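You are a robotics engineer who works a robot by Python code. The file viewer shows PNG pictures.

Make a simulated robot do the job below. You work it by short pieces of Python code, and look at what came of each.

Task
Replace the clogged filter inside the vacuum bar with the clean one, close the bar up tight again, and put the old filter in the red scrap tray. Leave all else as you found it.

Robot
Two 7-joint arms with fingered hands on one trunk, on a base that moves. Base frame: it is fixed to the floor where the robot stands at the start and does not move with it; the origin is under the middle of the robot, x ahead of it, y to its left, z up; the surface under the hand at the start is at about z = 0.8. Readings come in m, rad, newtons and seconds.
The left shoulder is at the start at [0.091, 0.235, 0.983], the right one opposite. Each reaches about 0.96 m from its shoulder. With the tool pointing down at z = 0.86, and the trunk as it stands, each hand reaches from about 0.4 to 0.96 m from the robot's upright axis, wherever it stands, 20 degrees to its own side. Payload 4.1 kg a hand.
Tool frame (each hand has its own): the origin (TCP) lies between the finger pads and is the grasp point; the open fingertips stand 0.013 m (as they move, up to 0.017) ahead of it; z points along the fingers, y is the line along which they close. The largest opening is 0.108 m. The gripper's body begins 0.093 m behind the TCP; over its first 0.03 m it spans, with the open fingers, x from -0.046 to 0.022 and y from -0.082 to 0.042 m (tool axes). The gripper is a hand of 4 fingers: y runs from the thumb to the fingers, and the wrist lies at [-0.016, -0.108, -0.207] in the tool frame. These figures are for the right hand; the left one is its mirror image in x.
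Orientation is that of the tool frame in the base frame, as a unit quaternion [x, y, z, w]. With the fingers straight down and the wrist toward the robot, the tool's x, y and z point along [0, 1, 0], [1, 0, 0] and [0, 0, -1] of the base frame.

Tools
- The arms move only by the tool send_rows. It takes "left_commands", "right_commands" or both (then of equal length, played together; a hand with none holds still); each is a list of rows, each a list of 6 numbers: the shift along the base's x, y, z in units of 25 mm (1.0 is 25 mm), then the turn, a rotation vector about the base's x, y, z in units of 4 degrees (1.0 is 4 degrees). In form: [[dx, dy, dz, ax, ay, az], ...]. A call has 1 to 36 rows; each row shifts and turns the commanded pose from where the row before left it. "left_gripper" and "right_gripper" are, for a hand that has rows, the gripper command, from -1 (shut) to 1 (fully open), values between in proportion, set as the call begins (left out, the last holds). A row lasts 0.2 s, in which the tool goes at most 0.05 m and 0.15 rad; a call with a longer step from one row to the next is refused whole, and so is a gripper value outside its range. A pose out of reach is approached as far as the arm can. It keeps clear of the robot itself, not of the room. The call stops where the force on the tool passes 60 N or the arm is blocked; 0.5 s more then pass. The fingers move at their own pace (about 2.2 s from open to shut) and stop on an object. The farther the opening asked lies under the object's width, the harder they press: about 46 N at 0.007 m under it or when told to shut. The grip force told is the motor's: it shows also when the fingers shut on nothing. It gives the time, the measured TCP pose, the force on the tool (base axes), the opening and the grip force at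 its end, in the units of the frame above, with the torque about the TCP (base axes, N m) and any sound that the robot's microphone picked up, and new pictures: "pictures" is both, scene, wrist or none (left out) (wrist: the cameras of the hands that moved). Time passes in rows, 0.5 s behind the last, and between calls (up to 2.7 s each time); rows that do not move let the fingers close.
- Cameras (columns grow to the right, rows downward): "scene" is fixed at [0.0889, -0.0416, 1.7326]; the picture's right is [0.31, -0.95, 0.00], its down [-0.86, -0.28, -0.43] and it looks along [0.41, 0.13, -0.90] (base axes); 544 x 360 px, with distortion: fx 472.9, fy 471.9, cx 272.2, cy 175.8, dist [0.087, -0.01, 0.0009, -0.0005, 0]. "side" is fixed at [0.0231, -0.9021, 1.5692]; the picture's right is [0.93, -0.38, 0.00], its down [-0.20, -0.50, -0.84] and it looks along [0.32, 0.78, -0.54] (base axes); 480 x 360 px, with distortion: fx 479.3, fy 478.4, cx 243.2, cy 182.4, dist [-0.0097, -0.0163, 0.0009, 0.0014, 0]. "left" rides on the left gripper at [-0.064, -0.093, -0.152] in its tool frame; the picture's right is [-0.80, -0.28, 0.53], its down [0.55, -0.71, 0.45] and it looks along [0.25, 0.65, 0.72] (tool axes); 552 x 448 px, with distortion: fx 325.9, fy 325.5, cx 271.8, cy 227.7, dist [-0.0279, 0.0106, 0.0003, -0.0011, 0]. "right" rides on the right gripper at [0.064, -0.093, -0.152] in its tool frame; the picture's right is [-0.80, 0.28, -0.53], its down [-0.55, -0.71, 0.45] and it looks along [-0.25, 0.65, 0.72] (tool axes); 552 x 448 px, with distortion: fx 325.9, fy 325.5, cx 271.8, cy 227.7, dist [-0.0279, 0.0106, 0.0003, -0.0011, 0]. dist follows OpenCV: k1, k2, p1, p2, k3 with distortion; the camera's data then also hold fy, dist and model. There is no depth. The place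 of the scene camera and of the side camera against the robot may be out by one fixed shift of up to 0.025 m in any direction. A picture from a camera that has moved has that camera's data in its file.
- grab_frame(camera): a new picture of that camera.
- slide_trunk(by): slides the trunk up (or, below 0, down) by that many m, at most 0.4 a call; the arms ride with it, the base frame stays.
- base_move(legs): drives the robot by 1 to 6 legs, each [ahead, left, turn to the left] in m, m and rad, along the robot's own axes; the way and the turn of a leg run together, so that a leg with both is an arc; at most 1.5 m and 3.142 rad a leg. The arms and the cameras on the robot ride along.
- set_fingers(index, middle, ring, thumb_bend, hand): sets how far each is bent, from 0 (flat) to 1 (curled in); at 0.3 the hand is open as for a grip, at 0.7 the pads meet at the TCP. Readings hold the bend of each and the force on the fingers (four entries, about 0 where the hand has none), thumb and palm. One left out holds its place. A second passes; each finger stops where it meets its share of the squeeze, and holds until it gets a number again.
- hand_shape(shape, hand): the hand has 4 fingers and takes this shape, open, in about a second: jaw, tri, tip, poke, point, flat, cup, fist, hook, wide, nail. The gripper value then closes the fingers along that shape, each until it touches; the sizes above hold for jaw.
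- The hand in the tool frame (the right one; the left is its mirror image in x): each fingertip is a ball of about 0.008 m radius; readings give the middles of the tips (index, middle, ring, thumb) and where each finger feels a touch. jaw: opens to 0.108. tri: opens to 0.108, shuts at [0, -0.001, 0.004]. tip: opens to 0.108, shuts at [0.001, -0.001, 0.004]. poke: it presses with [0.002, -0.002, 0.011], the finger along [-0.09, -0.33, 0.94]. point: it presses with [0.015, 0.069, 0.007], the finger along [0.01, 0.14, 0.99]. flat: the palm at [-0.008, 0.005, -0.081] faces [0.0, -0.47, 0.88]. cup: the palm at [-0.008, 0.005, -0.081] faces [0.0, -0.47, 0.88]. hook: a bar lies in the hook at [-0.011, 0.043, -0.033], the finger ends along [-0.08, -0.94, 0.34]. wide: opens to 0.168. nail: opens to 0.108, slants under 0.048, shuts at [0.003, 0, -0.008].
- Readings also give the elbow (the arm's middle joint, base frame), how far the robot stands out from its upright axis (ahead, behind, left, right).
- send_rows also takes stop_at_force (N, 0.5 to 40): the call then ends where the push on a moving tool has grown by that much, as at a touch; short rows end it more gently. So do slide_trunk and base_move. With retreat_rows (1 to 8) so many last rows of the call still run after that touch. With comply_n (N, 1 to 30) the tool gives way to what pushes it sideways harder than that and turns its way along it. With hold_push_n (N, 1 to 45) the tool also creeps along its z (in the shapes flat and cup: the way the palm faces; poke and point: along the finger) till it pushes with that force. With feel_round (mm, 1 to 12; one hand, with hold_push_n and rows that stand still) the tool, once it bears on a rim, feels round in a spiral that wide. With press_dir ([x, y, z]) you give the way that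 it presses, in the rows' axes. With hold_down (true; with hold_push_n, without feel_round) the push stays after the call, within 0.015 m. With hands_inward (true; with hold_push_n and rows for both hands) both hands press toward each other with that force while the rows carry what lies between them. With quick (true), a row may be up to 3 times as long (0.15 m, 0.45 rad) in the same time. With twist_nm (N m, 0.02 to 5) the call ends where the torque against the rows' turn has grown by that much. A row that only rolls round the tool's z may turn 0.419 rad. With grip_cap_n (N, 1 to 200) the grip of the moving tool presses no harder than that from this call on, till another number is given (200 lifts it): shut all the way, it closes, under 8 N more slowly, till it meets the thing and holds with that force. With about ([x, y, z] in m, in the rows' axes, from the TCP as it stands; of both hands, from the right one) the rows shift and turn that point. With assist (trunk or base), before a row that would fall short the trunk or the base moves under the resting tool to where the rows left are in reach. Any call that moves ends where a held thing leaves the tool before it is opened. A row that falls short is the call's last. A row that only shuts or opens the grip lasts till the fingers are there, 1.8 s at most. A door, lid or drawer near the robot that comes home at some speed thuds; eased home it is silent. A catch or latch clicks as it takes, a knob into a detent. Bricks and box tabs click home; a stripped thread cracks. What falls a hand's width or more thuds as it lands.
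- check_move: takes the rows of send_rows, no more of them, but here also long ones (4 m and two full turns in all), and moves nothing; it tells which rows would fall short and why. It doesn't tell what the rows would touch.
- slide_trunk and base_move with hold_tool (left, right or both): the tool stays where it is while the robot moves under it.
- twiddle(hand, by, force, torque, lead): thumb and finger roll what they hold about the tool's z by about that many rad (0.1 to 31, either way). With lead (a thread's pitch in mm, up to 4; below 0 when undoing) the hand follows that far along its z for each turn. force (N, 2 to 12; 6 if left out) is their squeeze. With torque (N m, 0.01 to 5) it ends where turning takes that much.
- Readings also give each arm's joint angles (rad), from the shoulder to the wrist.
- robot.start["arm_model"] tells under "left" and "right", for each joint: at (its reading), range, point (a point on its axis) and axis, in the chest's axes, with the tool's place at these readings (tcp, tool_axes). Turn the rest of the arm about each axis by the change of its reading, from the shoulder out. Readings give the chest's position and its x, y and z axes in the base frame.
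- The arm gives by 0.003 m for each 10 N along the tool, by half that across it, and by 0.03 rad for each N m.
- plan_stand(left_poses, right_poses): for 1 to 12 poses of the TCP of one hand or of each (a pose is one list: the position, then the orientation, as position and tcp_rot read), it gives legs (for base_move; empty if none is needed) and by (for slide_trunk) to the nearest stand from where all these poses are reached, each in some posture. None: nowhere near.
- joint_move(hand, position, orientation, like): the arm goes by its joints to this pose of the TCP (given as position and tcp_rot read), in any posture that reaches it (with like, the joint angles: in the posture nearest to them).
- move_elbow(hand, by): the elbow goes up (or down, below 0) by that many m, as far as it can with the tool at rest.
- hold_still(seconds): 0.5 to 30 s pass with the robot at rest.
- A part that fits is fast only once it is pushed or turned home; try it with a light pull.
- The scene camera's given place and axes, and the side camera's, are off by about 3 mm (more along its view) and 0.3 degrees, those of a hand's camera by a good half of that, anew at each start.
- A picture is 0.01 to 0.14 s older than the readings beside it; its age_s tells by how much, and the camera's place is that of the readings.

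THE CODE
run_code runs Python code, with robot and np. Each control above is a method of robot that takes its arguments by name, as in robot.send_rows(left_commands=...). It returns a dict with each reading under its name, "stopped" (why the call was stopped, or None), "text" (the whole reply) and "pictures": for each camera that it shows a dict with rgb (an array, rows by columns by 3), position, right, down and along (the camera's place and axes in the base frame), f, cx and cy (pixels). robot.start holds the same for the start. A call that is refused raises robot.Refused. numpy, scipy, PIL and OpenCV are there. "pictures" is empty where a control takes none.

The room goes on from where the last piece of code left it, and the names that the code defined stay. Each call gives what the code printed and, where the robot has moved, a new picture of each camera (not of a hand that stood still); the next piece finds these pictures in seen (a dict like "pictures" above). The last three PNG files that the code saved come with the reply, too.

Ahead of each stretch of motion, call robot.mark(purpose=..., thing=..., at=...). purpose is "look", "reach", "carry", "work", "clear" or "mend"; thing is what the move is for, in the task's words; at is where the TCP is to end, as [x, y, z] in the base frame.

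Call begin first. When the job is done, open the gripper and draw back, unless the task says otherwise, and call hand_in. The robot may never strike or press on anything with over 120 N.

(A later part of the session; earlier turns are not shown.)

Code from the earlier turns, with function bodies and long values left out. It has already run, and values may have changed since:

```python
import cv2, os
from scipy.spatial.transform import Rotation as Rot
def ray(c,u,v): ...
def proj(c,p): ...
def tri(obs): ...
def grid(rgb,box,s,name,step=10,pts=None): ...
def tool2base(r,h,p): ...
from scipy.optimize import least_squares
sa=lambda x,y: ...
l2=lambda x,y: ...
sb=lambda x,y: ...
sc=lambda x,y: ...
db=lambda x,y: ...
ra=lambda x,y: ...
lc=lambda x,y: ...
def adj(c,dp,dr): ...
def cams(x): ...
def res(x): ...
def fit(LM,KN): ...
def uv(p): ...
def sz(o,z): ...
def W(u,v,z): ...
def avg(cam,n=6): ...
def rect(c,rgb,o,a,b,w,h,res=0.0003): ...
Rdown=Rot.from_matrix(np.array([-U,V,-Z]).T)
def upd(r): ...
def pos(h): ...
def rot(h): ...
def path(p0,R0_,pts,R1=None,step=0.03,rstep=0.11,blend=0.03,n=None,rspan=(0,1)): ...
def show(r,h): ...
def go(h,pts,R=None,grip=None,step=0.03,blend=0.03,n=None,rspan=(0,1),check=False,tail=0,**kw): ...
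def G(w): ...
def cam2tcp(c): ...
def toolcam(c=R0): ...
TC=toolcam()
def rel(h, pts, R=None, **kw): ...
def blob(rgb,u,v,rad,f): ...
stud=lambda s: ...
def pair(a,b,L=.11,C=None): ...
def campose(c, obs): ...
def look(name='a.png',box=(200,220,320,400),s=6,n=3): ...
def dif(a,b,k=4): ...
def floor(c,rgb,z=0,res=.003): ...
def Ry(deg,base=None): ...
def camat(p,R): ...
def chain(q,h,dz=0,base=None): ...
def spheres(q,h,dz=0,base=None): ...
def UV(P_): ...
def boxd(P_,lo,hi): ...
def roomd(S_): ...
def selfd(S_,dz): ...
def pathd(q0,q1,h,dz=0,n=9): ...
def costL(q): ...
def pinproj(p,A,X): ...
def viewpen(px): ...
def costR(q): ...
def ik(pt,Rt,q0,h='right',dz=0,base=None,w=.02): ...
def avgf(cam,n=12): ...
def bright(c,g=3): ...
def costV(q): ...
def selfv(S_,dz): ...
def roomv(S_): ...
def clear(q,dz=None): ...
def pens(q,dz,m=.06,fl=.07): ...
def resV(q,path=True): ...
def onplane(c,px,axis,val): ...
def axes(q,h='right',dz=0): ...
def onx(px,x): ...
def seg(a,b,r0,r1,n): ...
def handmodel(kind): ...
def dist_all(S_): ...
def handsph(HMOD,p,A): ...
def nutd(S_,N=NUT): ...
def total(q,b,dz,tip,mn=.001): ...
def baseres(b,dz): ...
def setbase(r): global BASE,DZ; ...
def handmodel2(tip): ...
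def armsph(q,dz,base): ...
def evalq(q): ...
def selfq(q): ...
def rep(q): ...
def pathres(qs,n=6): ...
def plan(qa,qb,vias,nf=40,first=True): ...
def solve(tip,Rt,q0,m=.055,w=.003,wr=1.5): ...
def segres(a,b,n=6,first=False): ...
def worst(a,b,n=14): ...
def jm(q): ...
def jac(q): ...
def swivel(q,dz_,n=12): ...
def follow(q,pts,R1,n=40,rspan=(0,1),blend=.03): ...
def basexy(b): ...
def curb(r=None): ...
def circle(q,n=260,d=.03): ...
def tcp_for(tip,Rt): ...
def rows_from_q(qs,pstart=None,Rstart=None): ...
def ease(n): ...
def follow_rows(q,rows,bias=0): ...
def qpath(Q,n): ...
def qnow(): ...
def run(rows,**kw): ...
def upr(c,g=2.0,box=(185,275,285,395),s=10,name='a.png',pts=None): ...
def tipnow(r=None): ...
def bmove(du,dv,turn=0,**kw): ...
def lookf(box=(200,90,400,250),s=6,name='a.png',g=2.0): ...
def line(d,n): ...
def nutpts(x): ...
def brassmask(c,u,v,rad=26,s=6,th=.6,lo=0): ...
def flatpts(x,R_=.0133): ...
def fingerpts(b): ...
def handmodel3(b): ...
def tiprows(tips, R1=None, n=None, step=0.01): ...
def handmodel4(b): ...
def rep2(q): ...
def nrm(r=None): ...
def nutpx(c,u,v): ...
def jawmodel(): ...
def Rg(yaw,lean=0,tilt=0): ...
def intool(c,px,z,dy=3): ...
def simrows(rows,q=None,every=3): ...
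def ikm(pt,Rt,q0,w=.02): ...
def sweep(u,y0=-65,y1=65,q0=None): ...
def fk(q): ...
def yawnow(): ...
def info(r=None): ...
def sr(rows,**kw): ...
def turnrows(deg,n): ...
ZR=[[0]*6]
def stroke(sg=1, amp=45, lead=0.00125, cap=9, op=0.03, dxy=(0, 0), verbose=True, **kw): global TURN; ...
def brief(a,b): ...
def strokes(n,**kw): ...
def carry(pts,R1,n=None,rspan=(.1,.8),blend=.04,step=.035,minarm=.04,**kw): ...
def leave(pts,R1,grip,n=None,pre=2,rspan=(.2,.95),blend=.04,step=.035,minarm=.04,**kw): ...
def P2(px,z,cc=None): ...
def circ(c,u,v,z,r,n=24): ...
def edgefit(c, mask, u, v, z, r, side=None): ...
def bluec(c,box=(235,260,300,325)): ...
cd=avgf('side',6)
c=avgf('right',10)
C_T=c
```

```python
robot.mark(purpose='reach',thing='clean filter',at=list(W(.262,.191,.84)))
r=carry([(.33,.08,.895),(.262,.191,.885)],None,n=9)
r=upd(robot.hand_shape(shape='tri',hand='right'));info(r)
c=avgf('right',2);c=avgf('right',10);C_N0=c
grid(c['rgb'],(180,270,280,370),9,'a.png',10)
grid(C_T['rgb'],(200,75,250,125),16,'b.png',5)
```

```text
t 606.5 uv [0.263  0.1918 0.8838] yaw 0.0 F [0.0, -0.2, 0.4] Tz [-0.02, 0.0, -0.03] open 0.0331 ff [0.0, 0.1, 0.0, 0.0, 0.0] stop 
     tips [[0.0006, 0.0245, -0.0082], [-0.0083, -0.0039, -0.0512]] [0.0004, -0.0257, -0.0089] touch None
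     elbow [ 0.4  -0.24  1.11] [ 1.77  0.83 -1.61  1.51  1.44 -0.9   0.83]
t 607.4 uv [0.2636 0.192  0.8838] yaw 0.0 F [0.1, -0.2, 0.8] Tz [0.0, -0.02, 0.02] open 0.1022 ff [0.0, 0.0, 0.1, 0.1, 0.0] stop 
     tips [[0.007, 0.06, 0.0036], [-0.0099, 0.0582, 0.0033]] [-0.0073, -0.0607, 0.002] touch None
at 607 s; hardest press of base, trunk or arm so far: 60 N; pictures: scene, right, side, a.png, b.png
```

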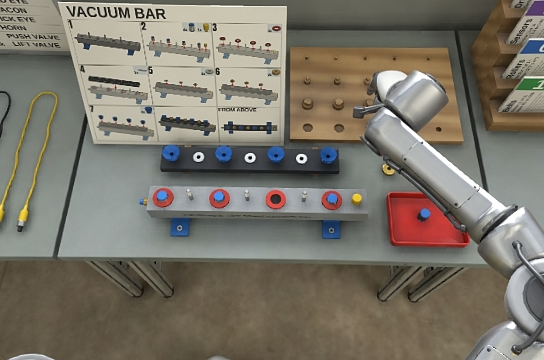

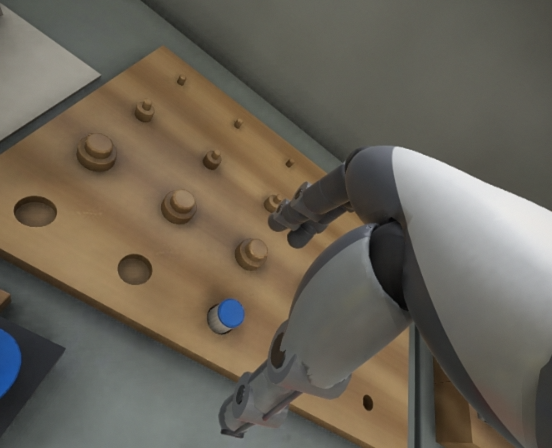

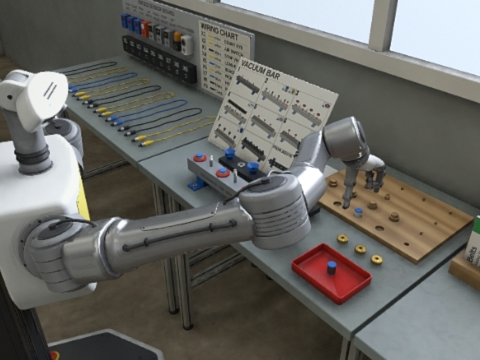

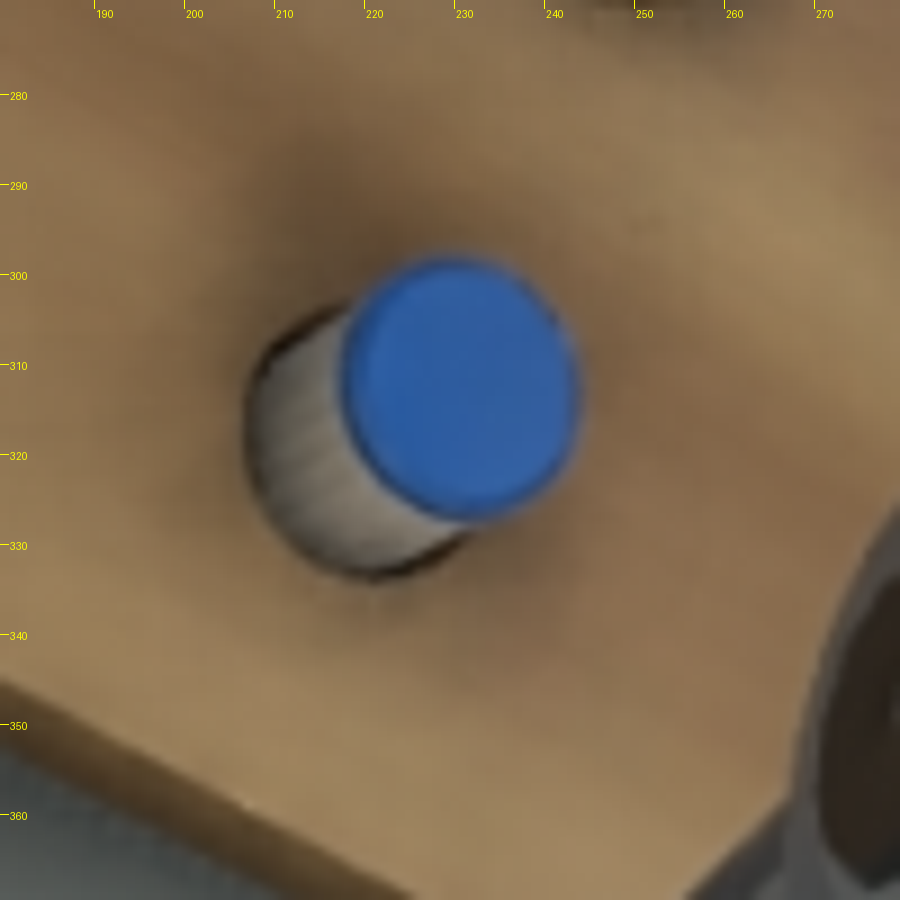

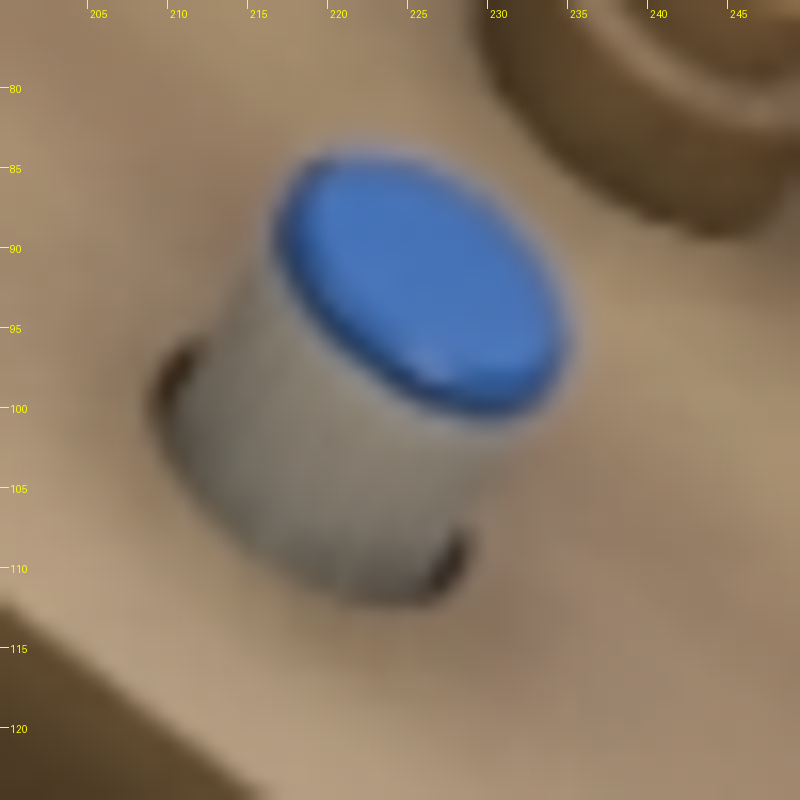

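```python
p,res=tri([(C_N0,231.2,312.2-3),(C_T,226.4,91.2-3)]);print(uv(p),res)
p2,res=tri([(C_N0,220.5,318.7-3),(C_T,219,104-3)]);print('well',uv(p2),res)
print(intool(c,(231.2,312.2),uv(p)[2]))
```

```text
[0.2638 0.1973 0.8329] [0.0006, 0.0006]
well [0.264  0.1974 0.815 ] [0.0006, 0.0006]
(array([-0.    ,  0.0047,  0.0489]), array([0.2632, 0.1969, 0.8329]), array([0.2629, 0.1921, 0.8818]))
at 607 s; hardest press of base, trunk or arm so far: 60 N; pictures: none, as the robot has not moved
```

```python
d=rot('right').apply([0,.0052,0])
rows=path(pos('right'),rot('right'),[pos('right')+d+[0,0,-.024]],None,n=7)+line((0,0,-.020),4)+line((0,0,-.006),2)
r=sr(rows,right_gripper=G(.032),stop_at_force=4)
c=avgf('right',2);c=avgf('right',8);C_N1=c;print(bluec(c))
grid(c['rgb'],(210,245,320,355),8,'a.png',10)
```

```text
t 610.3 uv [0.2624 0.1964 0.8323] yaw 0.0 F [0.3, -0.1, 0.6] Tz [-0.02, 0.03, 0.01] open 0.0329 ff [0.0, 0.0, 0.1, 0.0, 0.0] stop 
     tips [[0.0091, 0.0243, 0.0037], [-0.0094, 0.0239, 0.0038]] [-0.0022, -0.024, 0.0026] touch None
(np.float64(269.36), np.float64(298.44), np.float64(757.4))
at 610 s; hardest press of base, trunk or arm so far: 60 N; pictures: scene, right, side, a.png
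```

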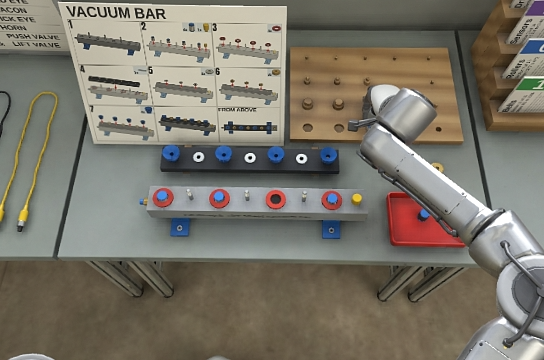

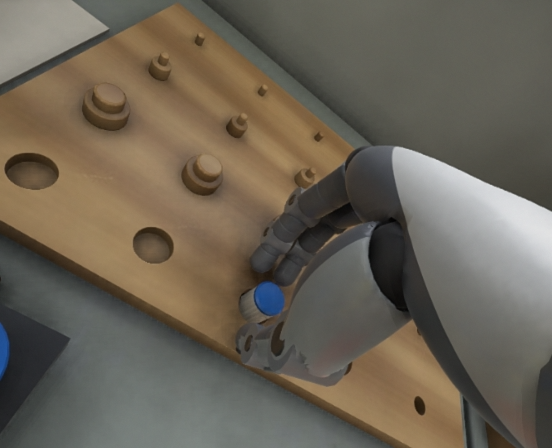

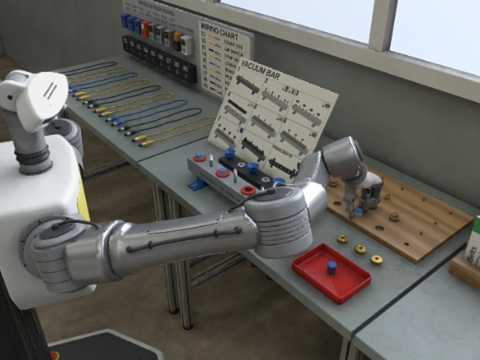

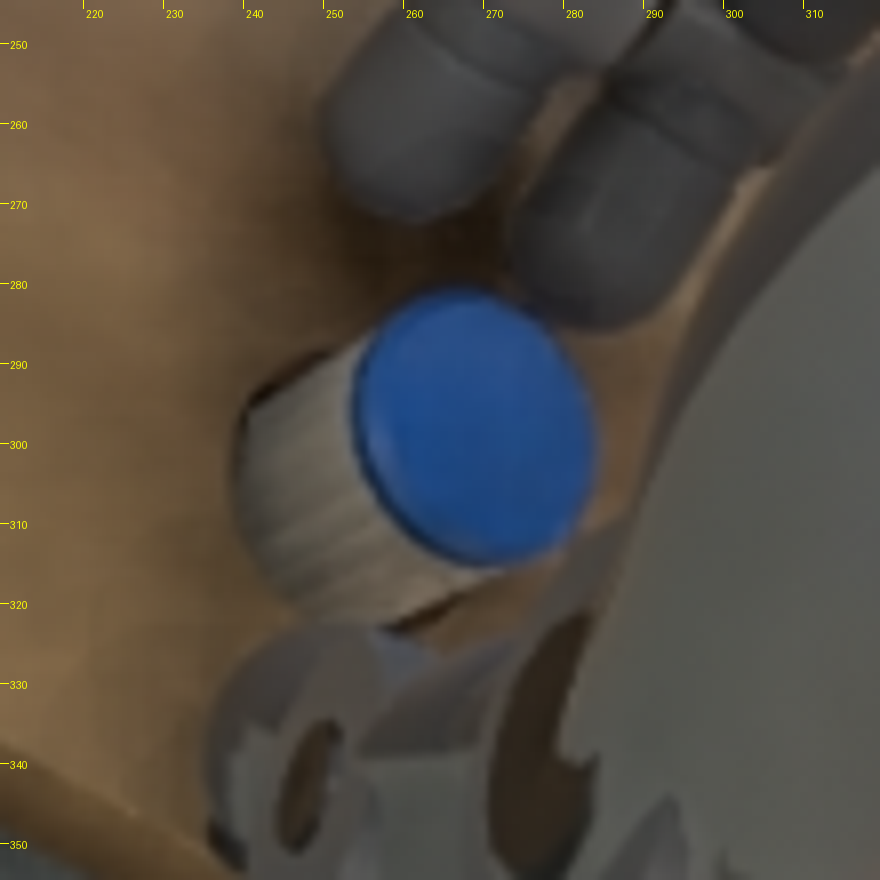

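```python
print(intool(c,(269.6,297.8),uv(cam2tcp(c)[0])[2]+.001))
r=sr(line((.001,0,0),1)+ZR*5,right_gripper=-1,grip_cap_n=7)
if r.get('right_touch') and all(r['right_touch'][k] for k in(0,1,3)):
    robot.mark(purpose='carry',thing='clean filter into the bar',at=list(W(.055,-.003,.887)))
    r=sr(line((0,0,.012),4)+line((0,0,.018),3),stop_at_force=4)
c=avgf('right',2);c=avgf('right',8);C_N2=c;print(bluec(c))
grid(bright(c,1.3),(210,245,320,355),8,'a.png',10)
```

```text
(array([-0.002 , -0.0001, -0.001 ]), array([0.2638, 0.1976, 0.8329]), array([0.2619, 0.1977, 0.8319]))
t 612.0 uv [0.2629 0.1965 0.8323] yaw 0.0 F [0.8, 0.0, -0.2] Tz [-0.02, 0.01, 0.02] open 0.013 ff [2.3, 3.5, 0.0, 0.0, 4.5] stop 
     tips [[0.0089, 0.011, 0.0037], [-0.01, 0.0126, 0.004]] [-0.0006, -0.0168, 0.003] touch [[0.0047, 0.0064, 0.0037], [-0.0061, 0.0077, 0.004], None, [-0.0023, -0.0115, 0.0033]]
t 614.0 uv [0.2636 0.1968 0.8632] yaw 0.0 F [0.5, -0.3, -0.9] Tz [-0.01, -0.01, -0.02] open 0.0121 ff [2.4, 3.4, 0.1, 0.0, 4.9] stop 
     tips [[0.0084, 0.0101, 0.0041], [-0.01, 0.0126, 0.004]] [-0.0006, -0.0168, 0.003] touch [[0.0045, 0.0058, 0.0051], [-0.006, 0.0078, 0.0035], None, [-0.002, -0.0111, 0.0032]]
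(np.float64(267.5), np.float64(298.51), np.float64(631.1))
at 614 s; hardest press of base, trunk or arm so far: 60 N; pictures: scene, right, side, a.png
```

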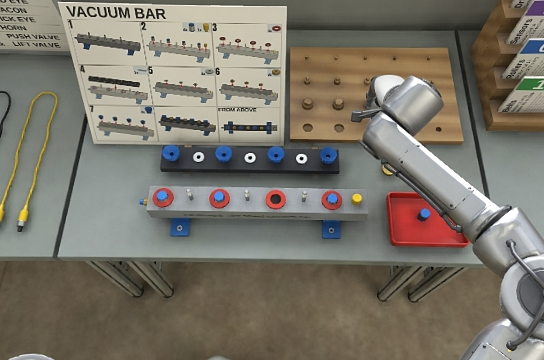

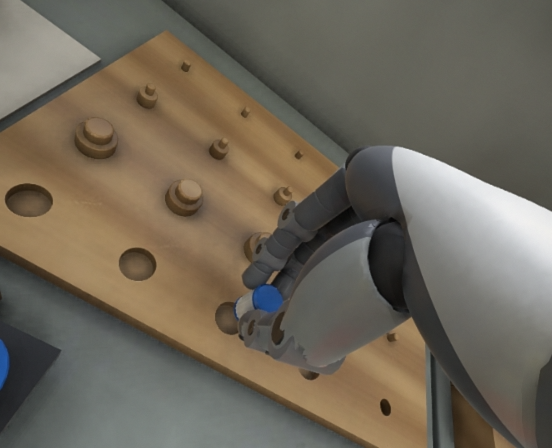

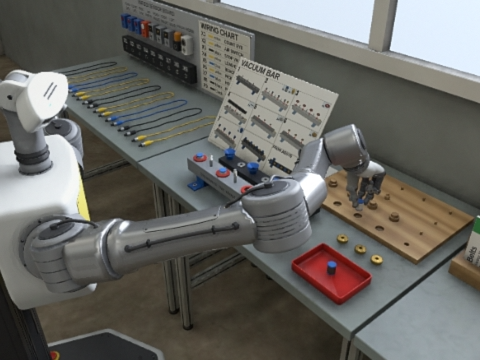

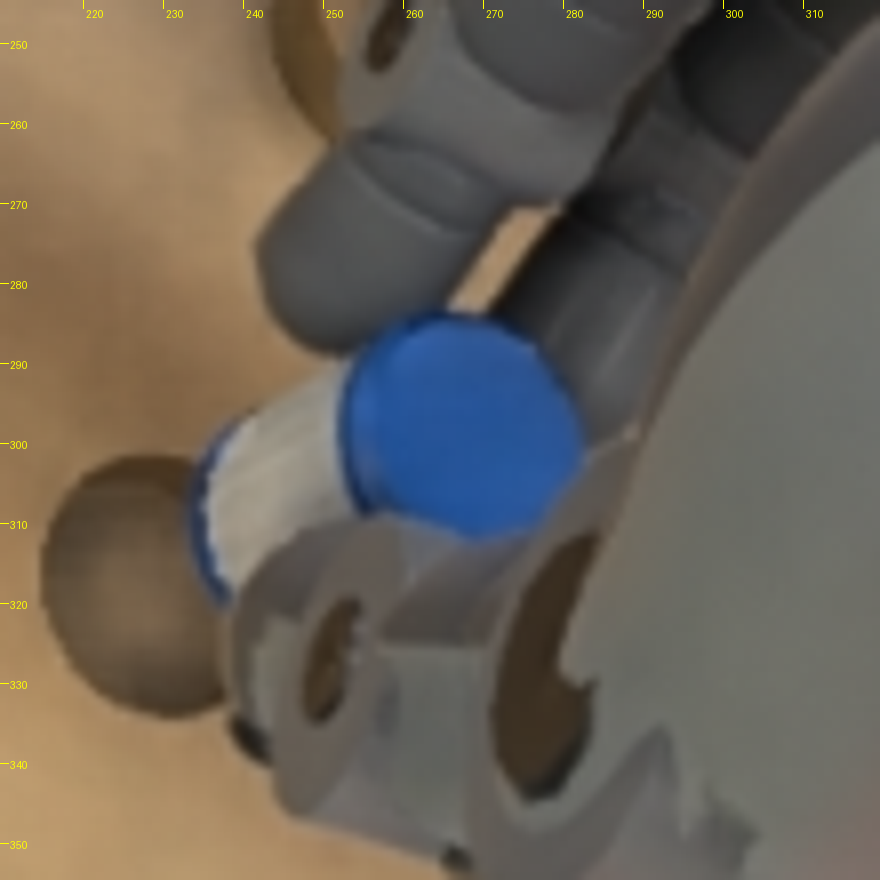

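```python
r=carry([(.262,.19,.90),(.20,.09,.955),(.075,.01,.955),(.0545,-.001,.935),(.0545,-.001,.916)],None,n=18,blend=.03)
c=avgf('right',2);c=avgf('right',10);C_N3=c;print(bluec(c))
grid(bright(c,1.2),(190,260,300,370),9,'a.png',5)
```

```text
t 618.1 uv [ 0.0527 -0.0014  0.9158] yaw 0.0 F [-0.2, -0.4, 0.2] Tz [-0.01, 0.0, -0.01] open 0.0112 ff [2.8, 4.5, 0.1, 0.0, 6.1] stop 
     tips [[0.0099, 0.0101, 0.0032], [-0.0083, 0.0126, 0.0053]] [-0.0006, -0.0168, 0.003] touch [[0.0051, 0.007, 0.0037], [-0.0059, 0.009, 0.0055], None, [-0.0023, -0.0106, 0.0029]]
     elbow [ 0.37 -0.26  1.18] [ 1.99  0.84 -1.57  2.25  1.25 -1.17  1.63]
(np.float64(267.38), np.float64(297.82), np.float64(673.0))
at 618 s; hardest press of base, trunk or arm so far: 60 N; pictures: scene, right, side, a.png
```

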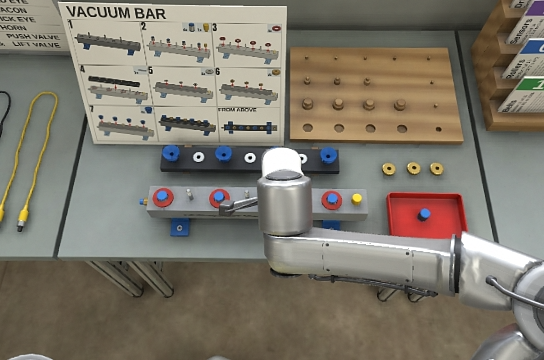

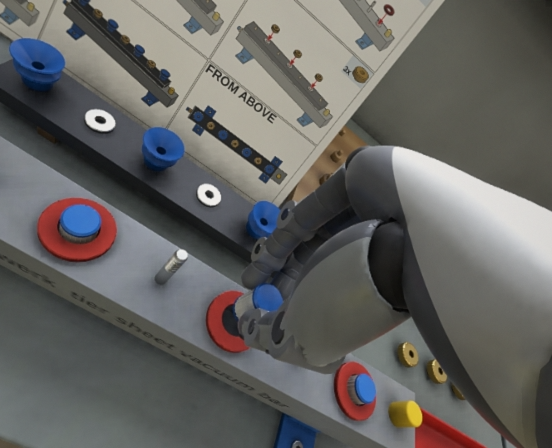

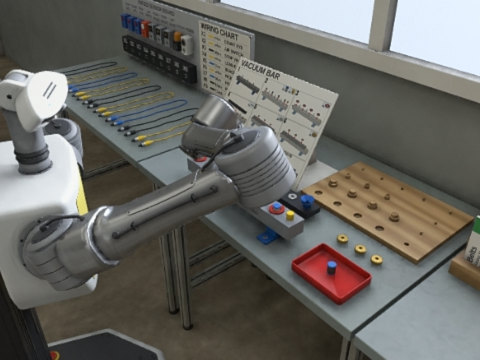

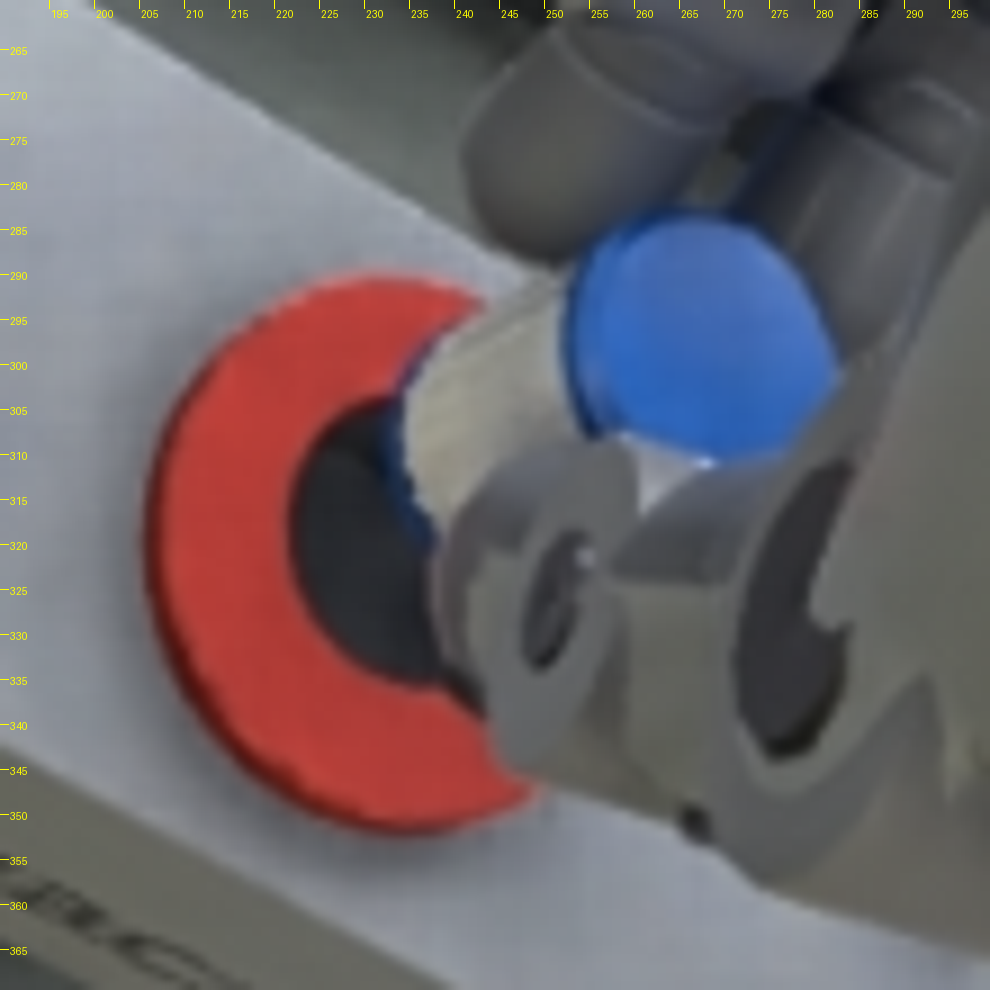

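```python
def tpt(px,z):
    o,d=ray(TC,px[0],px[1]-3);return o+d*((z-o[2])/d[2])
def fitc(pxs,z,r=None):
    P_=np.array([tpt(p,z)[:2] for p in pxs]);c0=P_.mean(0)+[-.006,0]
    f=(lambda x:np.linalg.norm(P_-x[:2],axis=1)-(r or x[2]))
    s=least_squares(f,np.r_[c0,.01]);return s.x.round(4),np.abs(s.fun).max().round(4)
zt=uv(cam2tcp(c)[0])[2];print(zt,uv(pos('right')))
zr=(zt+uv(pos('right'))[2])/2-.874
ringin=[(232,303.8),(225,308),(221.5,317),(224,328),(230,334),(238,336.2)]
ringout=[(243,293),(231,290.3),(215,297),(207.5,315),(210.5,333),(222,347),(235,351),(248,347)]
print('ring in',fitc(ringin,zr),fitc(ringin,zr,.0108),'out',fitc(ringout,zr))
foot=[(238,297),(233,304),(232,310),(233.5,316),(237.5,321)]
for z in(.023,.025,.027): print('foot',z,fitc(foot,z,.010))
top=[(265,283),(256,288),(252.5,297),(254.5,306),(276,286.5),(282.5,300)]
print('top',fitc(top,0.0005),fitc(top,0.0005,.010))
# old filter standing in the tray: length
print(P2((222.8,316.5),.830,C_T),[ (z,P2((209,324.5),z,C_T)) for z in(.802,.804,.806)])
```

```text
0.9133649693163158 [ 0.0527 -0.0014  0.9158]
ring in (array([-0.0027, -0.0019,  0.0107]), np.float64(0.0001)) (array([-0.0027, -0.0019,  0.01  ]), np.float64(0.0001)) out (array([-0.0018, -0.0023,  0.0198]), np.float64(0.0004))
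foot 0.023 (array([-0.0007, -0.0016,  0.01  ]), np.float64(0.0003))
foot 0.025 (array([-0.0013, -0.0006,  0.01  ]), np.float64(0.0003))
foot 0.027 (array([-0.0019,  0.0004,  0.01  ]), np.float64(0.0003))
top (array([-0.0023, -0.0008,  0.0102]), np.float64(0.0005)) (array([-0.0021, -0.0007,  0.01  ]), np.float64(0.0006))
[ 0.3566 -0.0095  0.83  ] [(0.802, array([ 0.3579, -0.0074,  0.802 ])), (0.804, array([ 0.3574, -0.0082,  0.804 ])), (0.806, array([ 0.3568, -0.0091,  0.806 ]))]
at 618 s; hardest press of base, trunk or arm so far: 60 N; pictures: none, as the robot has not moved
```

```python
d=rot('right').apply([-.0015,-.0006,0])+[0,0,-.0125]
r=sr(path(pos('right'),rot('right'),[pos('right')+d],None,n=4),stop_at_force=2.5)
c=avgf('right',2);c=avgf('right',10);C_N4=c;print(bluec(c))
grid(bright(c,1.2),(205,275,285,355),12,'a.png',5)
```

```text
t 619.4 uv [ 0.0524 -0.0023  0.9034] yaw 0.0 F [0.0, -0.1, -0.2] Tz [0.0, 0.03, 0.01] open 0.0112 ff [2.7, 4.5, 0.0, 0.0, 6.1] stop 
     tips [[0.0099, 0.0101, 0.0032], [-0.0083, 0.0126, 0.0053]] [-0.0006, -0.0168, 0.003] touch [[0.0045, 0.0073, 0.0039], [-0.0062, 0.0084, 0.005], None, [-0.002, -0.0102, 0.0035]]
(np.float64(267.41), np.float64(297.9), np.float64(665.2))
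at 619 s; hardest press of base, trunk or arm so far: 60 N; pictures: scene, right, side, a.png
```

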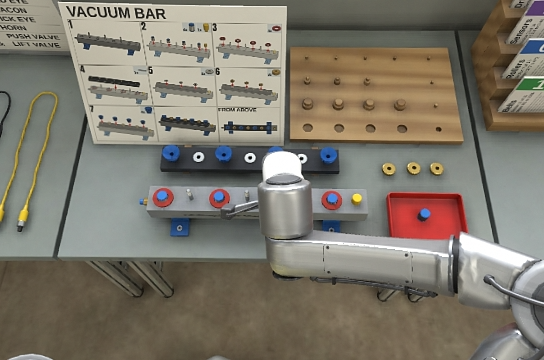

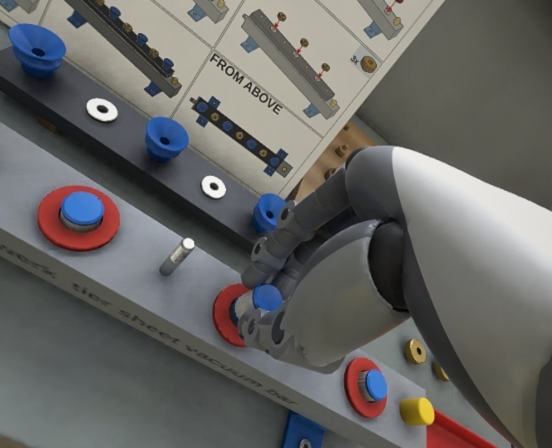

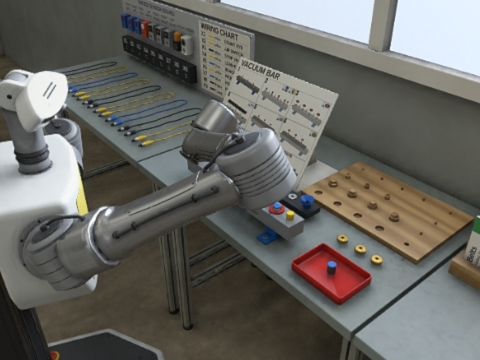

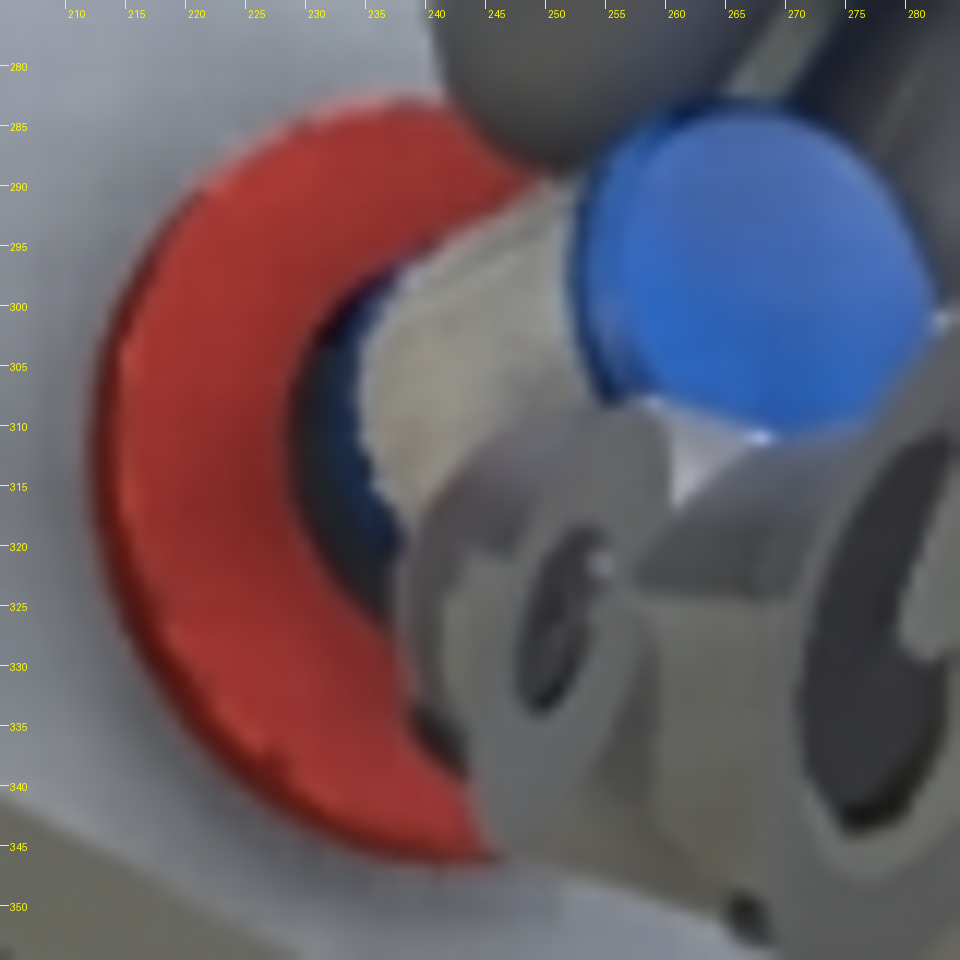

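```python
ringin=[(236.5,297),(231,302),(228,311),(230,320),(236,327)]
zr2=zr-.0125
fr=fitc(ringin,zr2,.0107);print(zr2,fr)
off=fr[0][:2]-np.array([-.0009,-.0013]);print(off)
if np.linalg.norm(off)<.0015:
    d=rot('right').apply([off[0],off[1],0])
    r=sr([np.r_[d/.025+[0,0,-.04],0,0,0].tolist()]+line((0,0,-.0165),11),stop_at_force=2.5)
    c=avgf('right',2);c=avgf('right',10);C_N5=c;print(bluec(c))
    grid(bright(c,1.2),(205,255,305,355),10,'a.png',5)
```

```text
0.028082484658157835 (array([-0.0011, -0.0016,  0.01  ]), np.float64(0.0002))
[-0.0002 -0.0003]
t 621.8 uv [ 0.0545 -0.0011  0.8948] yaw 0.0 F [-0.3, 0.5, 1.3] Tz [-0.04, -0.01, -0.02] open 0.0112 ff [3.1, 4.5, 0.0, 0.0, 6.5] stop stopped in row 9 (right hand): the force on the tool changed by as muc
     tips [[0.0099, 0.0101, 0.0032], [-0.0083, 0.0126, 0.0053]] [-0.0006, -0.0168, 0.003] touch [[0.0042, 0.0074, 0.0036], [-0.0062, 0.009, 0.0046], None, [-0.0016, -0.01, 0.0029]]
(np.float64(267.51), np.float64(297.82), np.float64(667.2))
at 622 s; hardest press of base, trunk or arm so far: 60 N; pictures: scene, right, side, a.png
```

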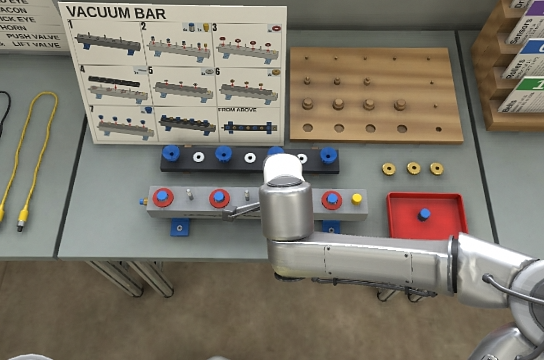

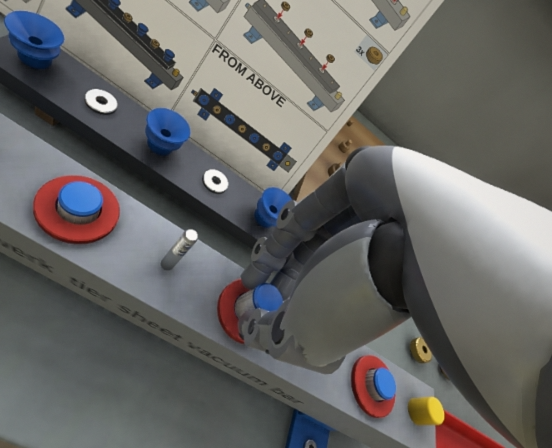

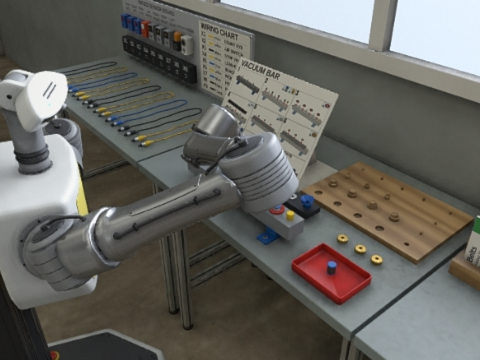

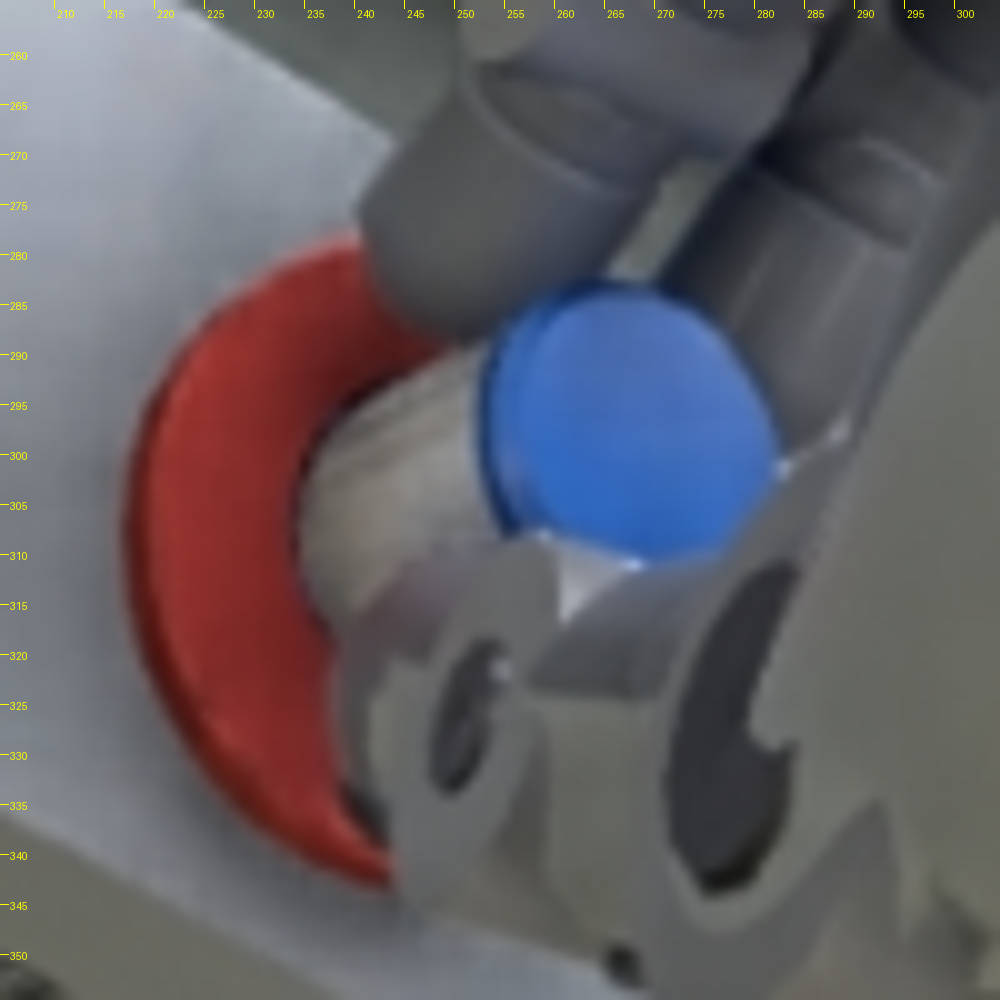

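```python
def cen(c,px,kind='blue',R=26):
    x0,y0=int(px[0])-R,int(px[1])-R;x0=max(x0,0)
    a=c['rgb'].astype(float)[y0:y0+2*R,x0:x0+2*R]
    if kind=='blue': f=(a[...,2]-a[...,0])/(a.sum(2)+10)
    elif kind=='yellow': f=(a[...,1]-a[...,2])/(a.sum(2)+10)
    elif kind=='red': f=(a[...,0]-a[...,1])/(a.sum(2)+10)
    m=np.clip((f-.1)/.1,0,1);y,x=np.mgrid[y0:y0+a.shape[0],x0:x0+a.shape[1]]
    n,lab=cv2.connectedComponents((m>0).astype(np.uint8));k=np.argmax([m[lab==i].sum() for i in range(1,n)])+1;m=m*(lab==k)
    return np.array([(m*x).sum()/m.sum()+.5,(m*y).sum()/m.sum()+.5]),m.sum()
F2=W(-.055,-.003,.881);F4=W(.165,-.003,.881);PL=W(.211,-.003,.885);F3=W(.055,-.003,.881)
def feats(c):
    out=[]
    for P_,k,R in[(F2,'blue',32),(F4,'blue',22),(PL,'yellow',25)]:
        px=proj(c,P_)+[0,3];out.append(cen(c,px,k,R)[0])
    return np.array(out)
def toolpose(c,PP):
    px=feats(c);cp,cR=cam2tcp(c)
    def f(x):
        R_=Rot.from_rotvec(x[3:])*cR
        return np.r_[(proj(TC,R_.inv().apply(PP-(cp+x[:3])))+[0,3]-px).ravel(),x[3:]/.004*.3]
    s=least_squares(f,np.zeros(6),x_scale=[.001]*3+[.003]*3);return cp+s.x[:3],Rot.from_rotvec(s.x[3:])*cR,s.fun[:6].round(2)
PP=np.array([F2,F4,PL])
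for nm in['C_F1','C_F2','C_F3','C_N3','C_N4','C_N5']:
    cc=globals()[nm];p,R_,res=toolpose(cc,PP);print(nm,feats(cc).round(1).tolist(),uv(p).round(4),np.degrees((R_*Rdown.inv()).as_rotvec()).round(2),res)
    if nm in('C_F1','C_F2'):
        px={'C_F1':(248.3,303.7),'C_F2':(271,292.5)}[nm];o,d=ray(TC,px[0],px[1]-3);o=p+R_.apply(o);d=R_.apply(d);print('   old filter',uv(o+d*((.8822-o[2])/d[2])).round(4))
    if nm=='C_N5': print('   foot',uv(p+R_.apply([-.0009,-.0013,.0235])).round(4),'top',uv(p+R_.apply([-.0018,-.0013,-.001])).round(4))
    if nm=='C_N4': print('   ring',uv(p+R_.apply([-.0011,-.0016,zr2])).round(4))
grid(np.clip(C_N3['rgb'].astype(float)*3.5,0,255).astype(np.uint8),(215,295,255,345),20,'a.png',5)
```

```text
C_F1 [[75.7, 201.5], [378.4, 382.3], [421.0, 409.9]] [ 0.0561 -0.001   0.8981] [-1.27 -0.36 -0.3 ] [ 0.28 -0.07 -2.83  1.    2.58 -0.95]
   old filter [ 0.0538 -0.002   0.8822]
C_F2 [[84.1, 178.7], [407.3, 378.8], [451.8, 408.8]] [ 0.0548 -0.0012  0.8753] [-1.17 -0.33 -0.32] [ 0.29 -0.12 -2.89  1.25  2.61 -1.13]
   old filter [ 0.0538 -0.0016  0.8822]
C_F3 [[84.0, 179.3], [406.7, 379.0], [451.5, 409.0]] [ 0.0548 -0.0012  0.8758] [-1.1  -0.36 -0.29] [ 0.28 -0.12 -2.8   1.27  2.53 -1.15]
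C_N3 [[80.6, 221.3], [365.3, 388.7], [406.4, 414.6]] [ 0.0513 -0.0007  0.9148] [-1.19 -0.41 -0.02] [ 0.27 -0.04 -2.63  0.73  2.39 -0.71]
C_N4 [[82.5, 209.1], [376.3, 385.1], [417.9, 412.1]] [ 0.0522 -0.0016  0.9033] [-1.36 -0.53 -0.11] [ 0.28 -0.06 -2.81  0.9   2.56 -0.86]
   ring [ 0.054  -0.0032  0.8752]
C_N5 [[80.5, 199.5], [384.8, 383.7], [427.3, 411.7]] [ 0.054  -0.0007  0.894 ] [-1.4  -0.5  -0.17] [ 0.28 -0.07 -2.86  1.02  2.61 -0.97]
   foot [ 0.0555 -0.002   0.8705] top [ 0.0558 -0.002   0.895 ]
at 622 s; hardest press of base, trunk or arm so far: 60 N; pictures: a.png
```

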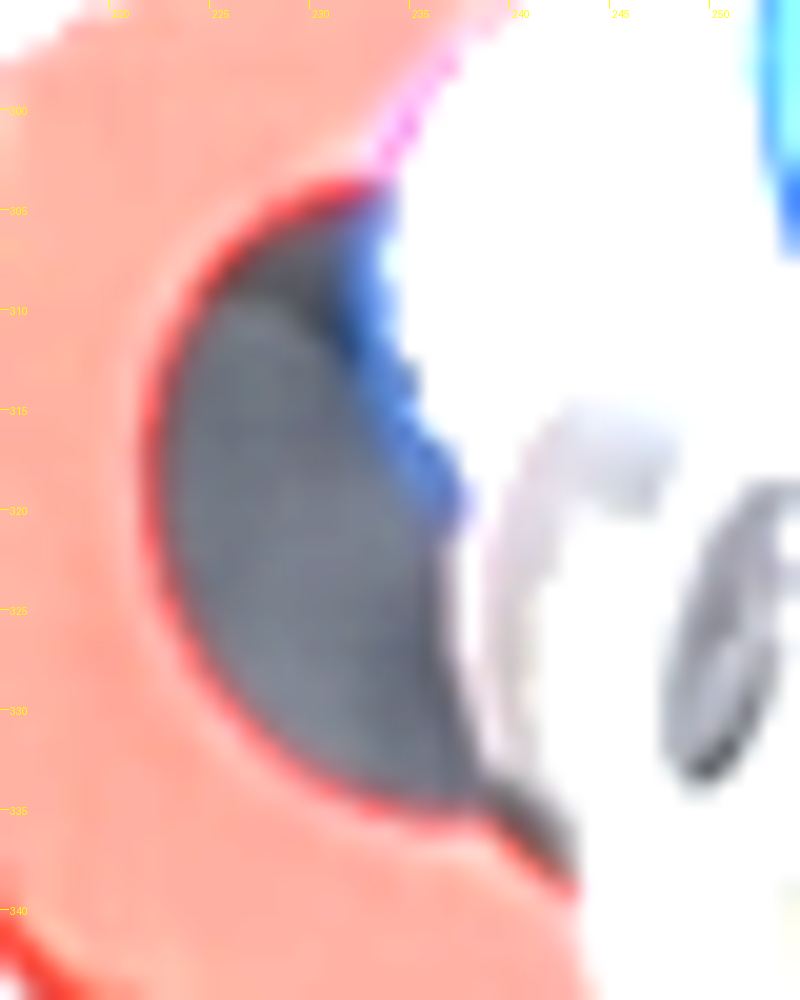

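```python
r=sr(line((-.0015,0,0),2)+line((0,0,-.0085),7),stop_at_force=2.5)
c=avgf('right',2);c=avgf('right',10);C_N6=c;print(bluec(c))
p,R_,res=toolpose(c,PP);print(uv(p).round(4),'foot',uv(p+R_.apply([-.0009,-.0013,.0235])).round(4))
grid(bright(c,1.2),(205,255,305,355),10,'a.png',5)
```

```text
t 624.2 uv [ 0.0544 -0.0011  0.889 ] yaw 0.0 F [-0.7, -0.5, -0.2] Tz [0.0, -0.02, 0.03] open 0.0115 ff [2.6, 5.1, 0.0, 0.0, 6.3] stop stopped in row 9 (right hand): the force on the tool changed by as muc
     tips [[0.0099, 0.0101, 0.0032], [-0.0083, 0.0126, 0.0053]] [-0.0006, -0.0168, 0.003] touch [[0.0046, 0.0073, 0.0041], [-0.0068, 0.0079, 0.0048], None, [-0.0017, -0.011, 0.0034]]
(np.float64(267.6), np.float64(298.12), np.float64(666.1))
[ 0.0529 -0.0002  0.8881] foot [ 0.0544 -0.0015  0.8647]
at 624 s; hardest press of base, trunk or arm so far: 60 N; pictures: scene, right, side, a.png
```

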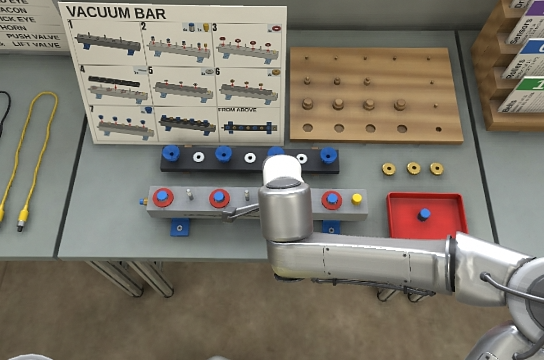

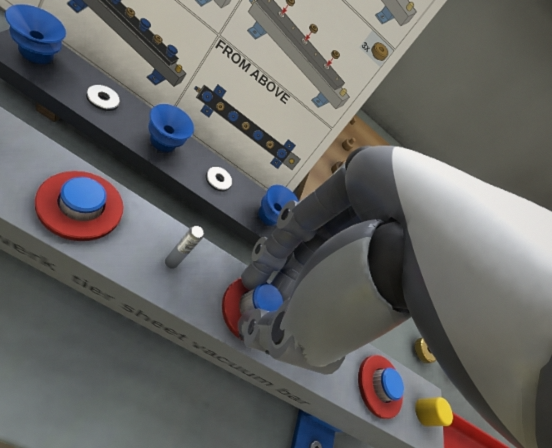

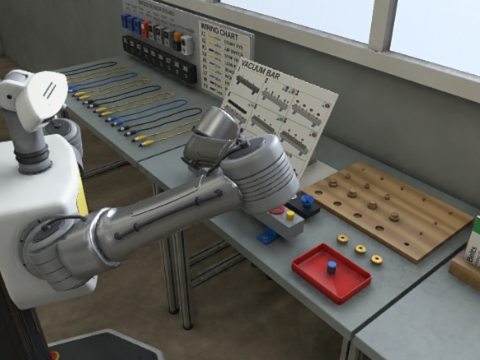

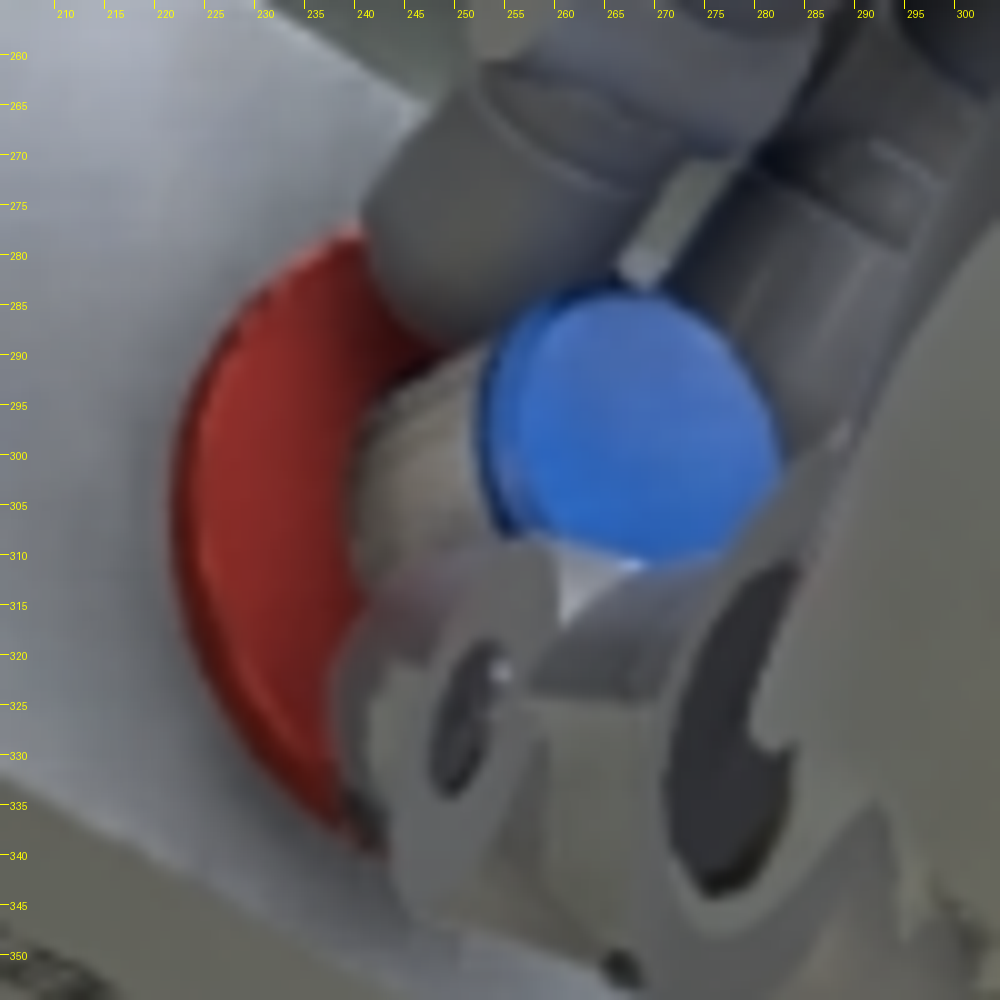

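```python
r=sr(ZR*3+line((0,0,.017),3),right_gripper=G(.026))
c=avgf('right',2);c=avgf('right',10);C_N7=c
p,R_,res=toolpose(c,PP);print(uv(p).round(4))
grid(bright(c,1.2),(200,260,300,360),10,'a.png',5)
cd=avgf('side',8);grid(cd['rgb'],(220,160,300,230),12,'b.png',20)
```

```text
t 626.7 uv [ 0.0539 -0.0027  0.905 ] yaw 0.0 F [0.1, 0.1, -0.1] Tz [0.0, 0.01, -0.02] open 0.0256 ff [0.0, 0.1, 0.1, 0.0, 0.0] stop 
     tips [[0.0098, 0.0197, 0.0047], [-0.0098, 0.0206, 0.0032]] [-0.0011, -0.0215, 0.0028] touch None
[ 0.052  -0.0012  0.9057]
at 627 s; hardest press of base, trunk or arm so far: 60 N; pictures: scene, right, side, a.png, b.png
```

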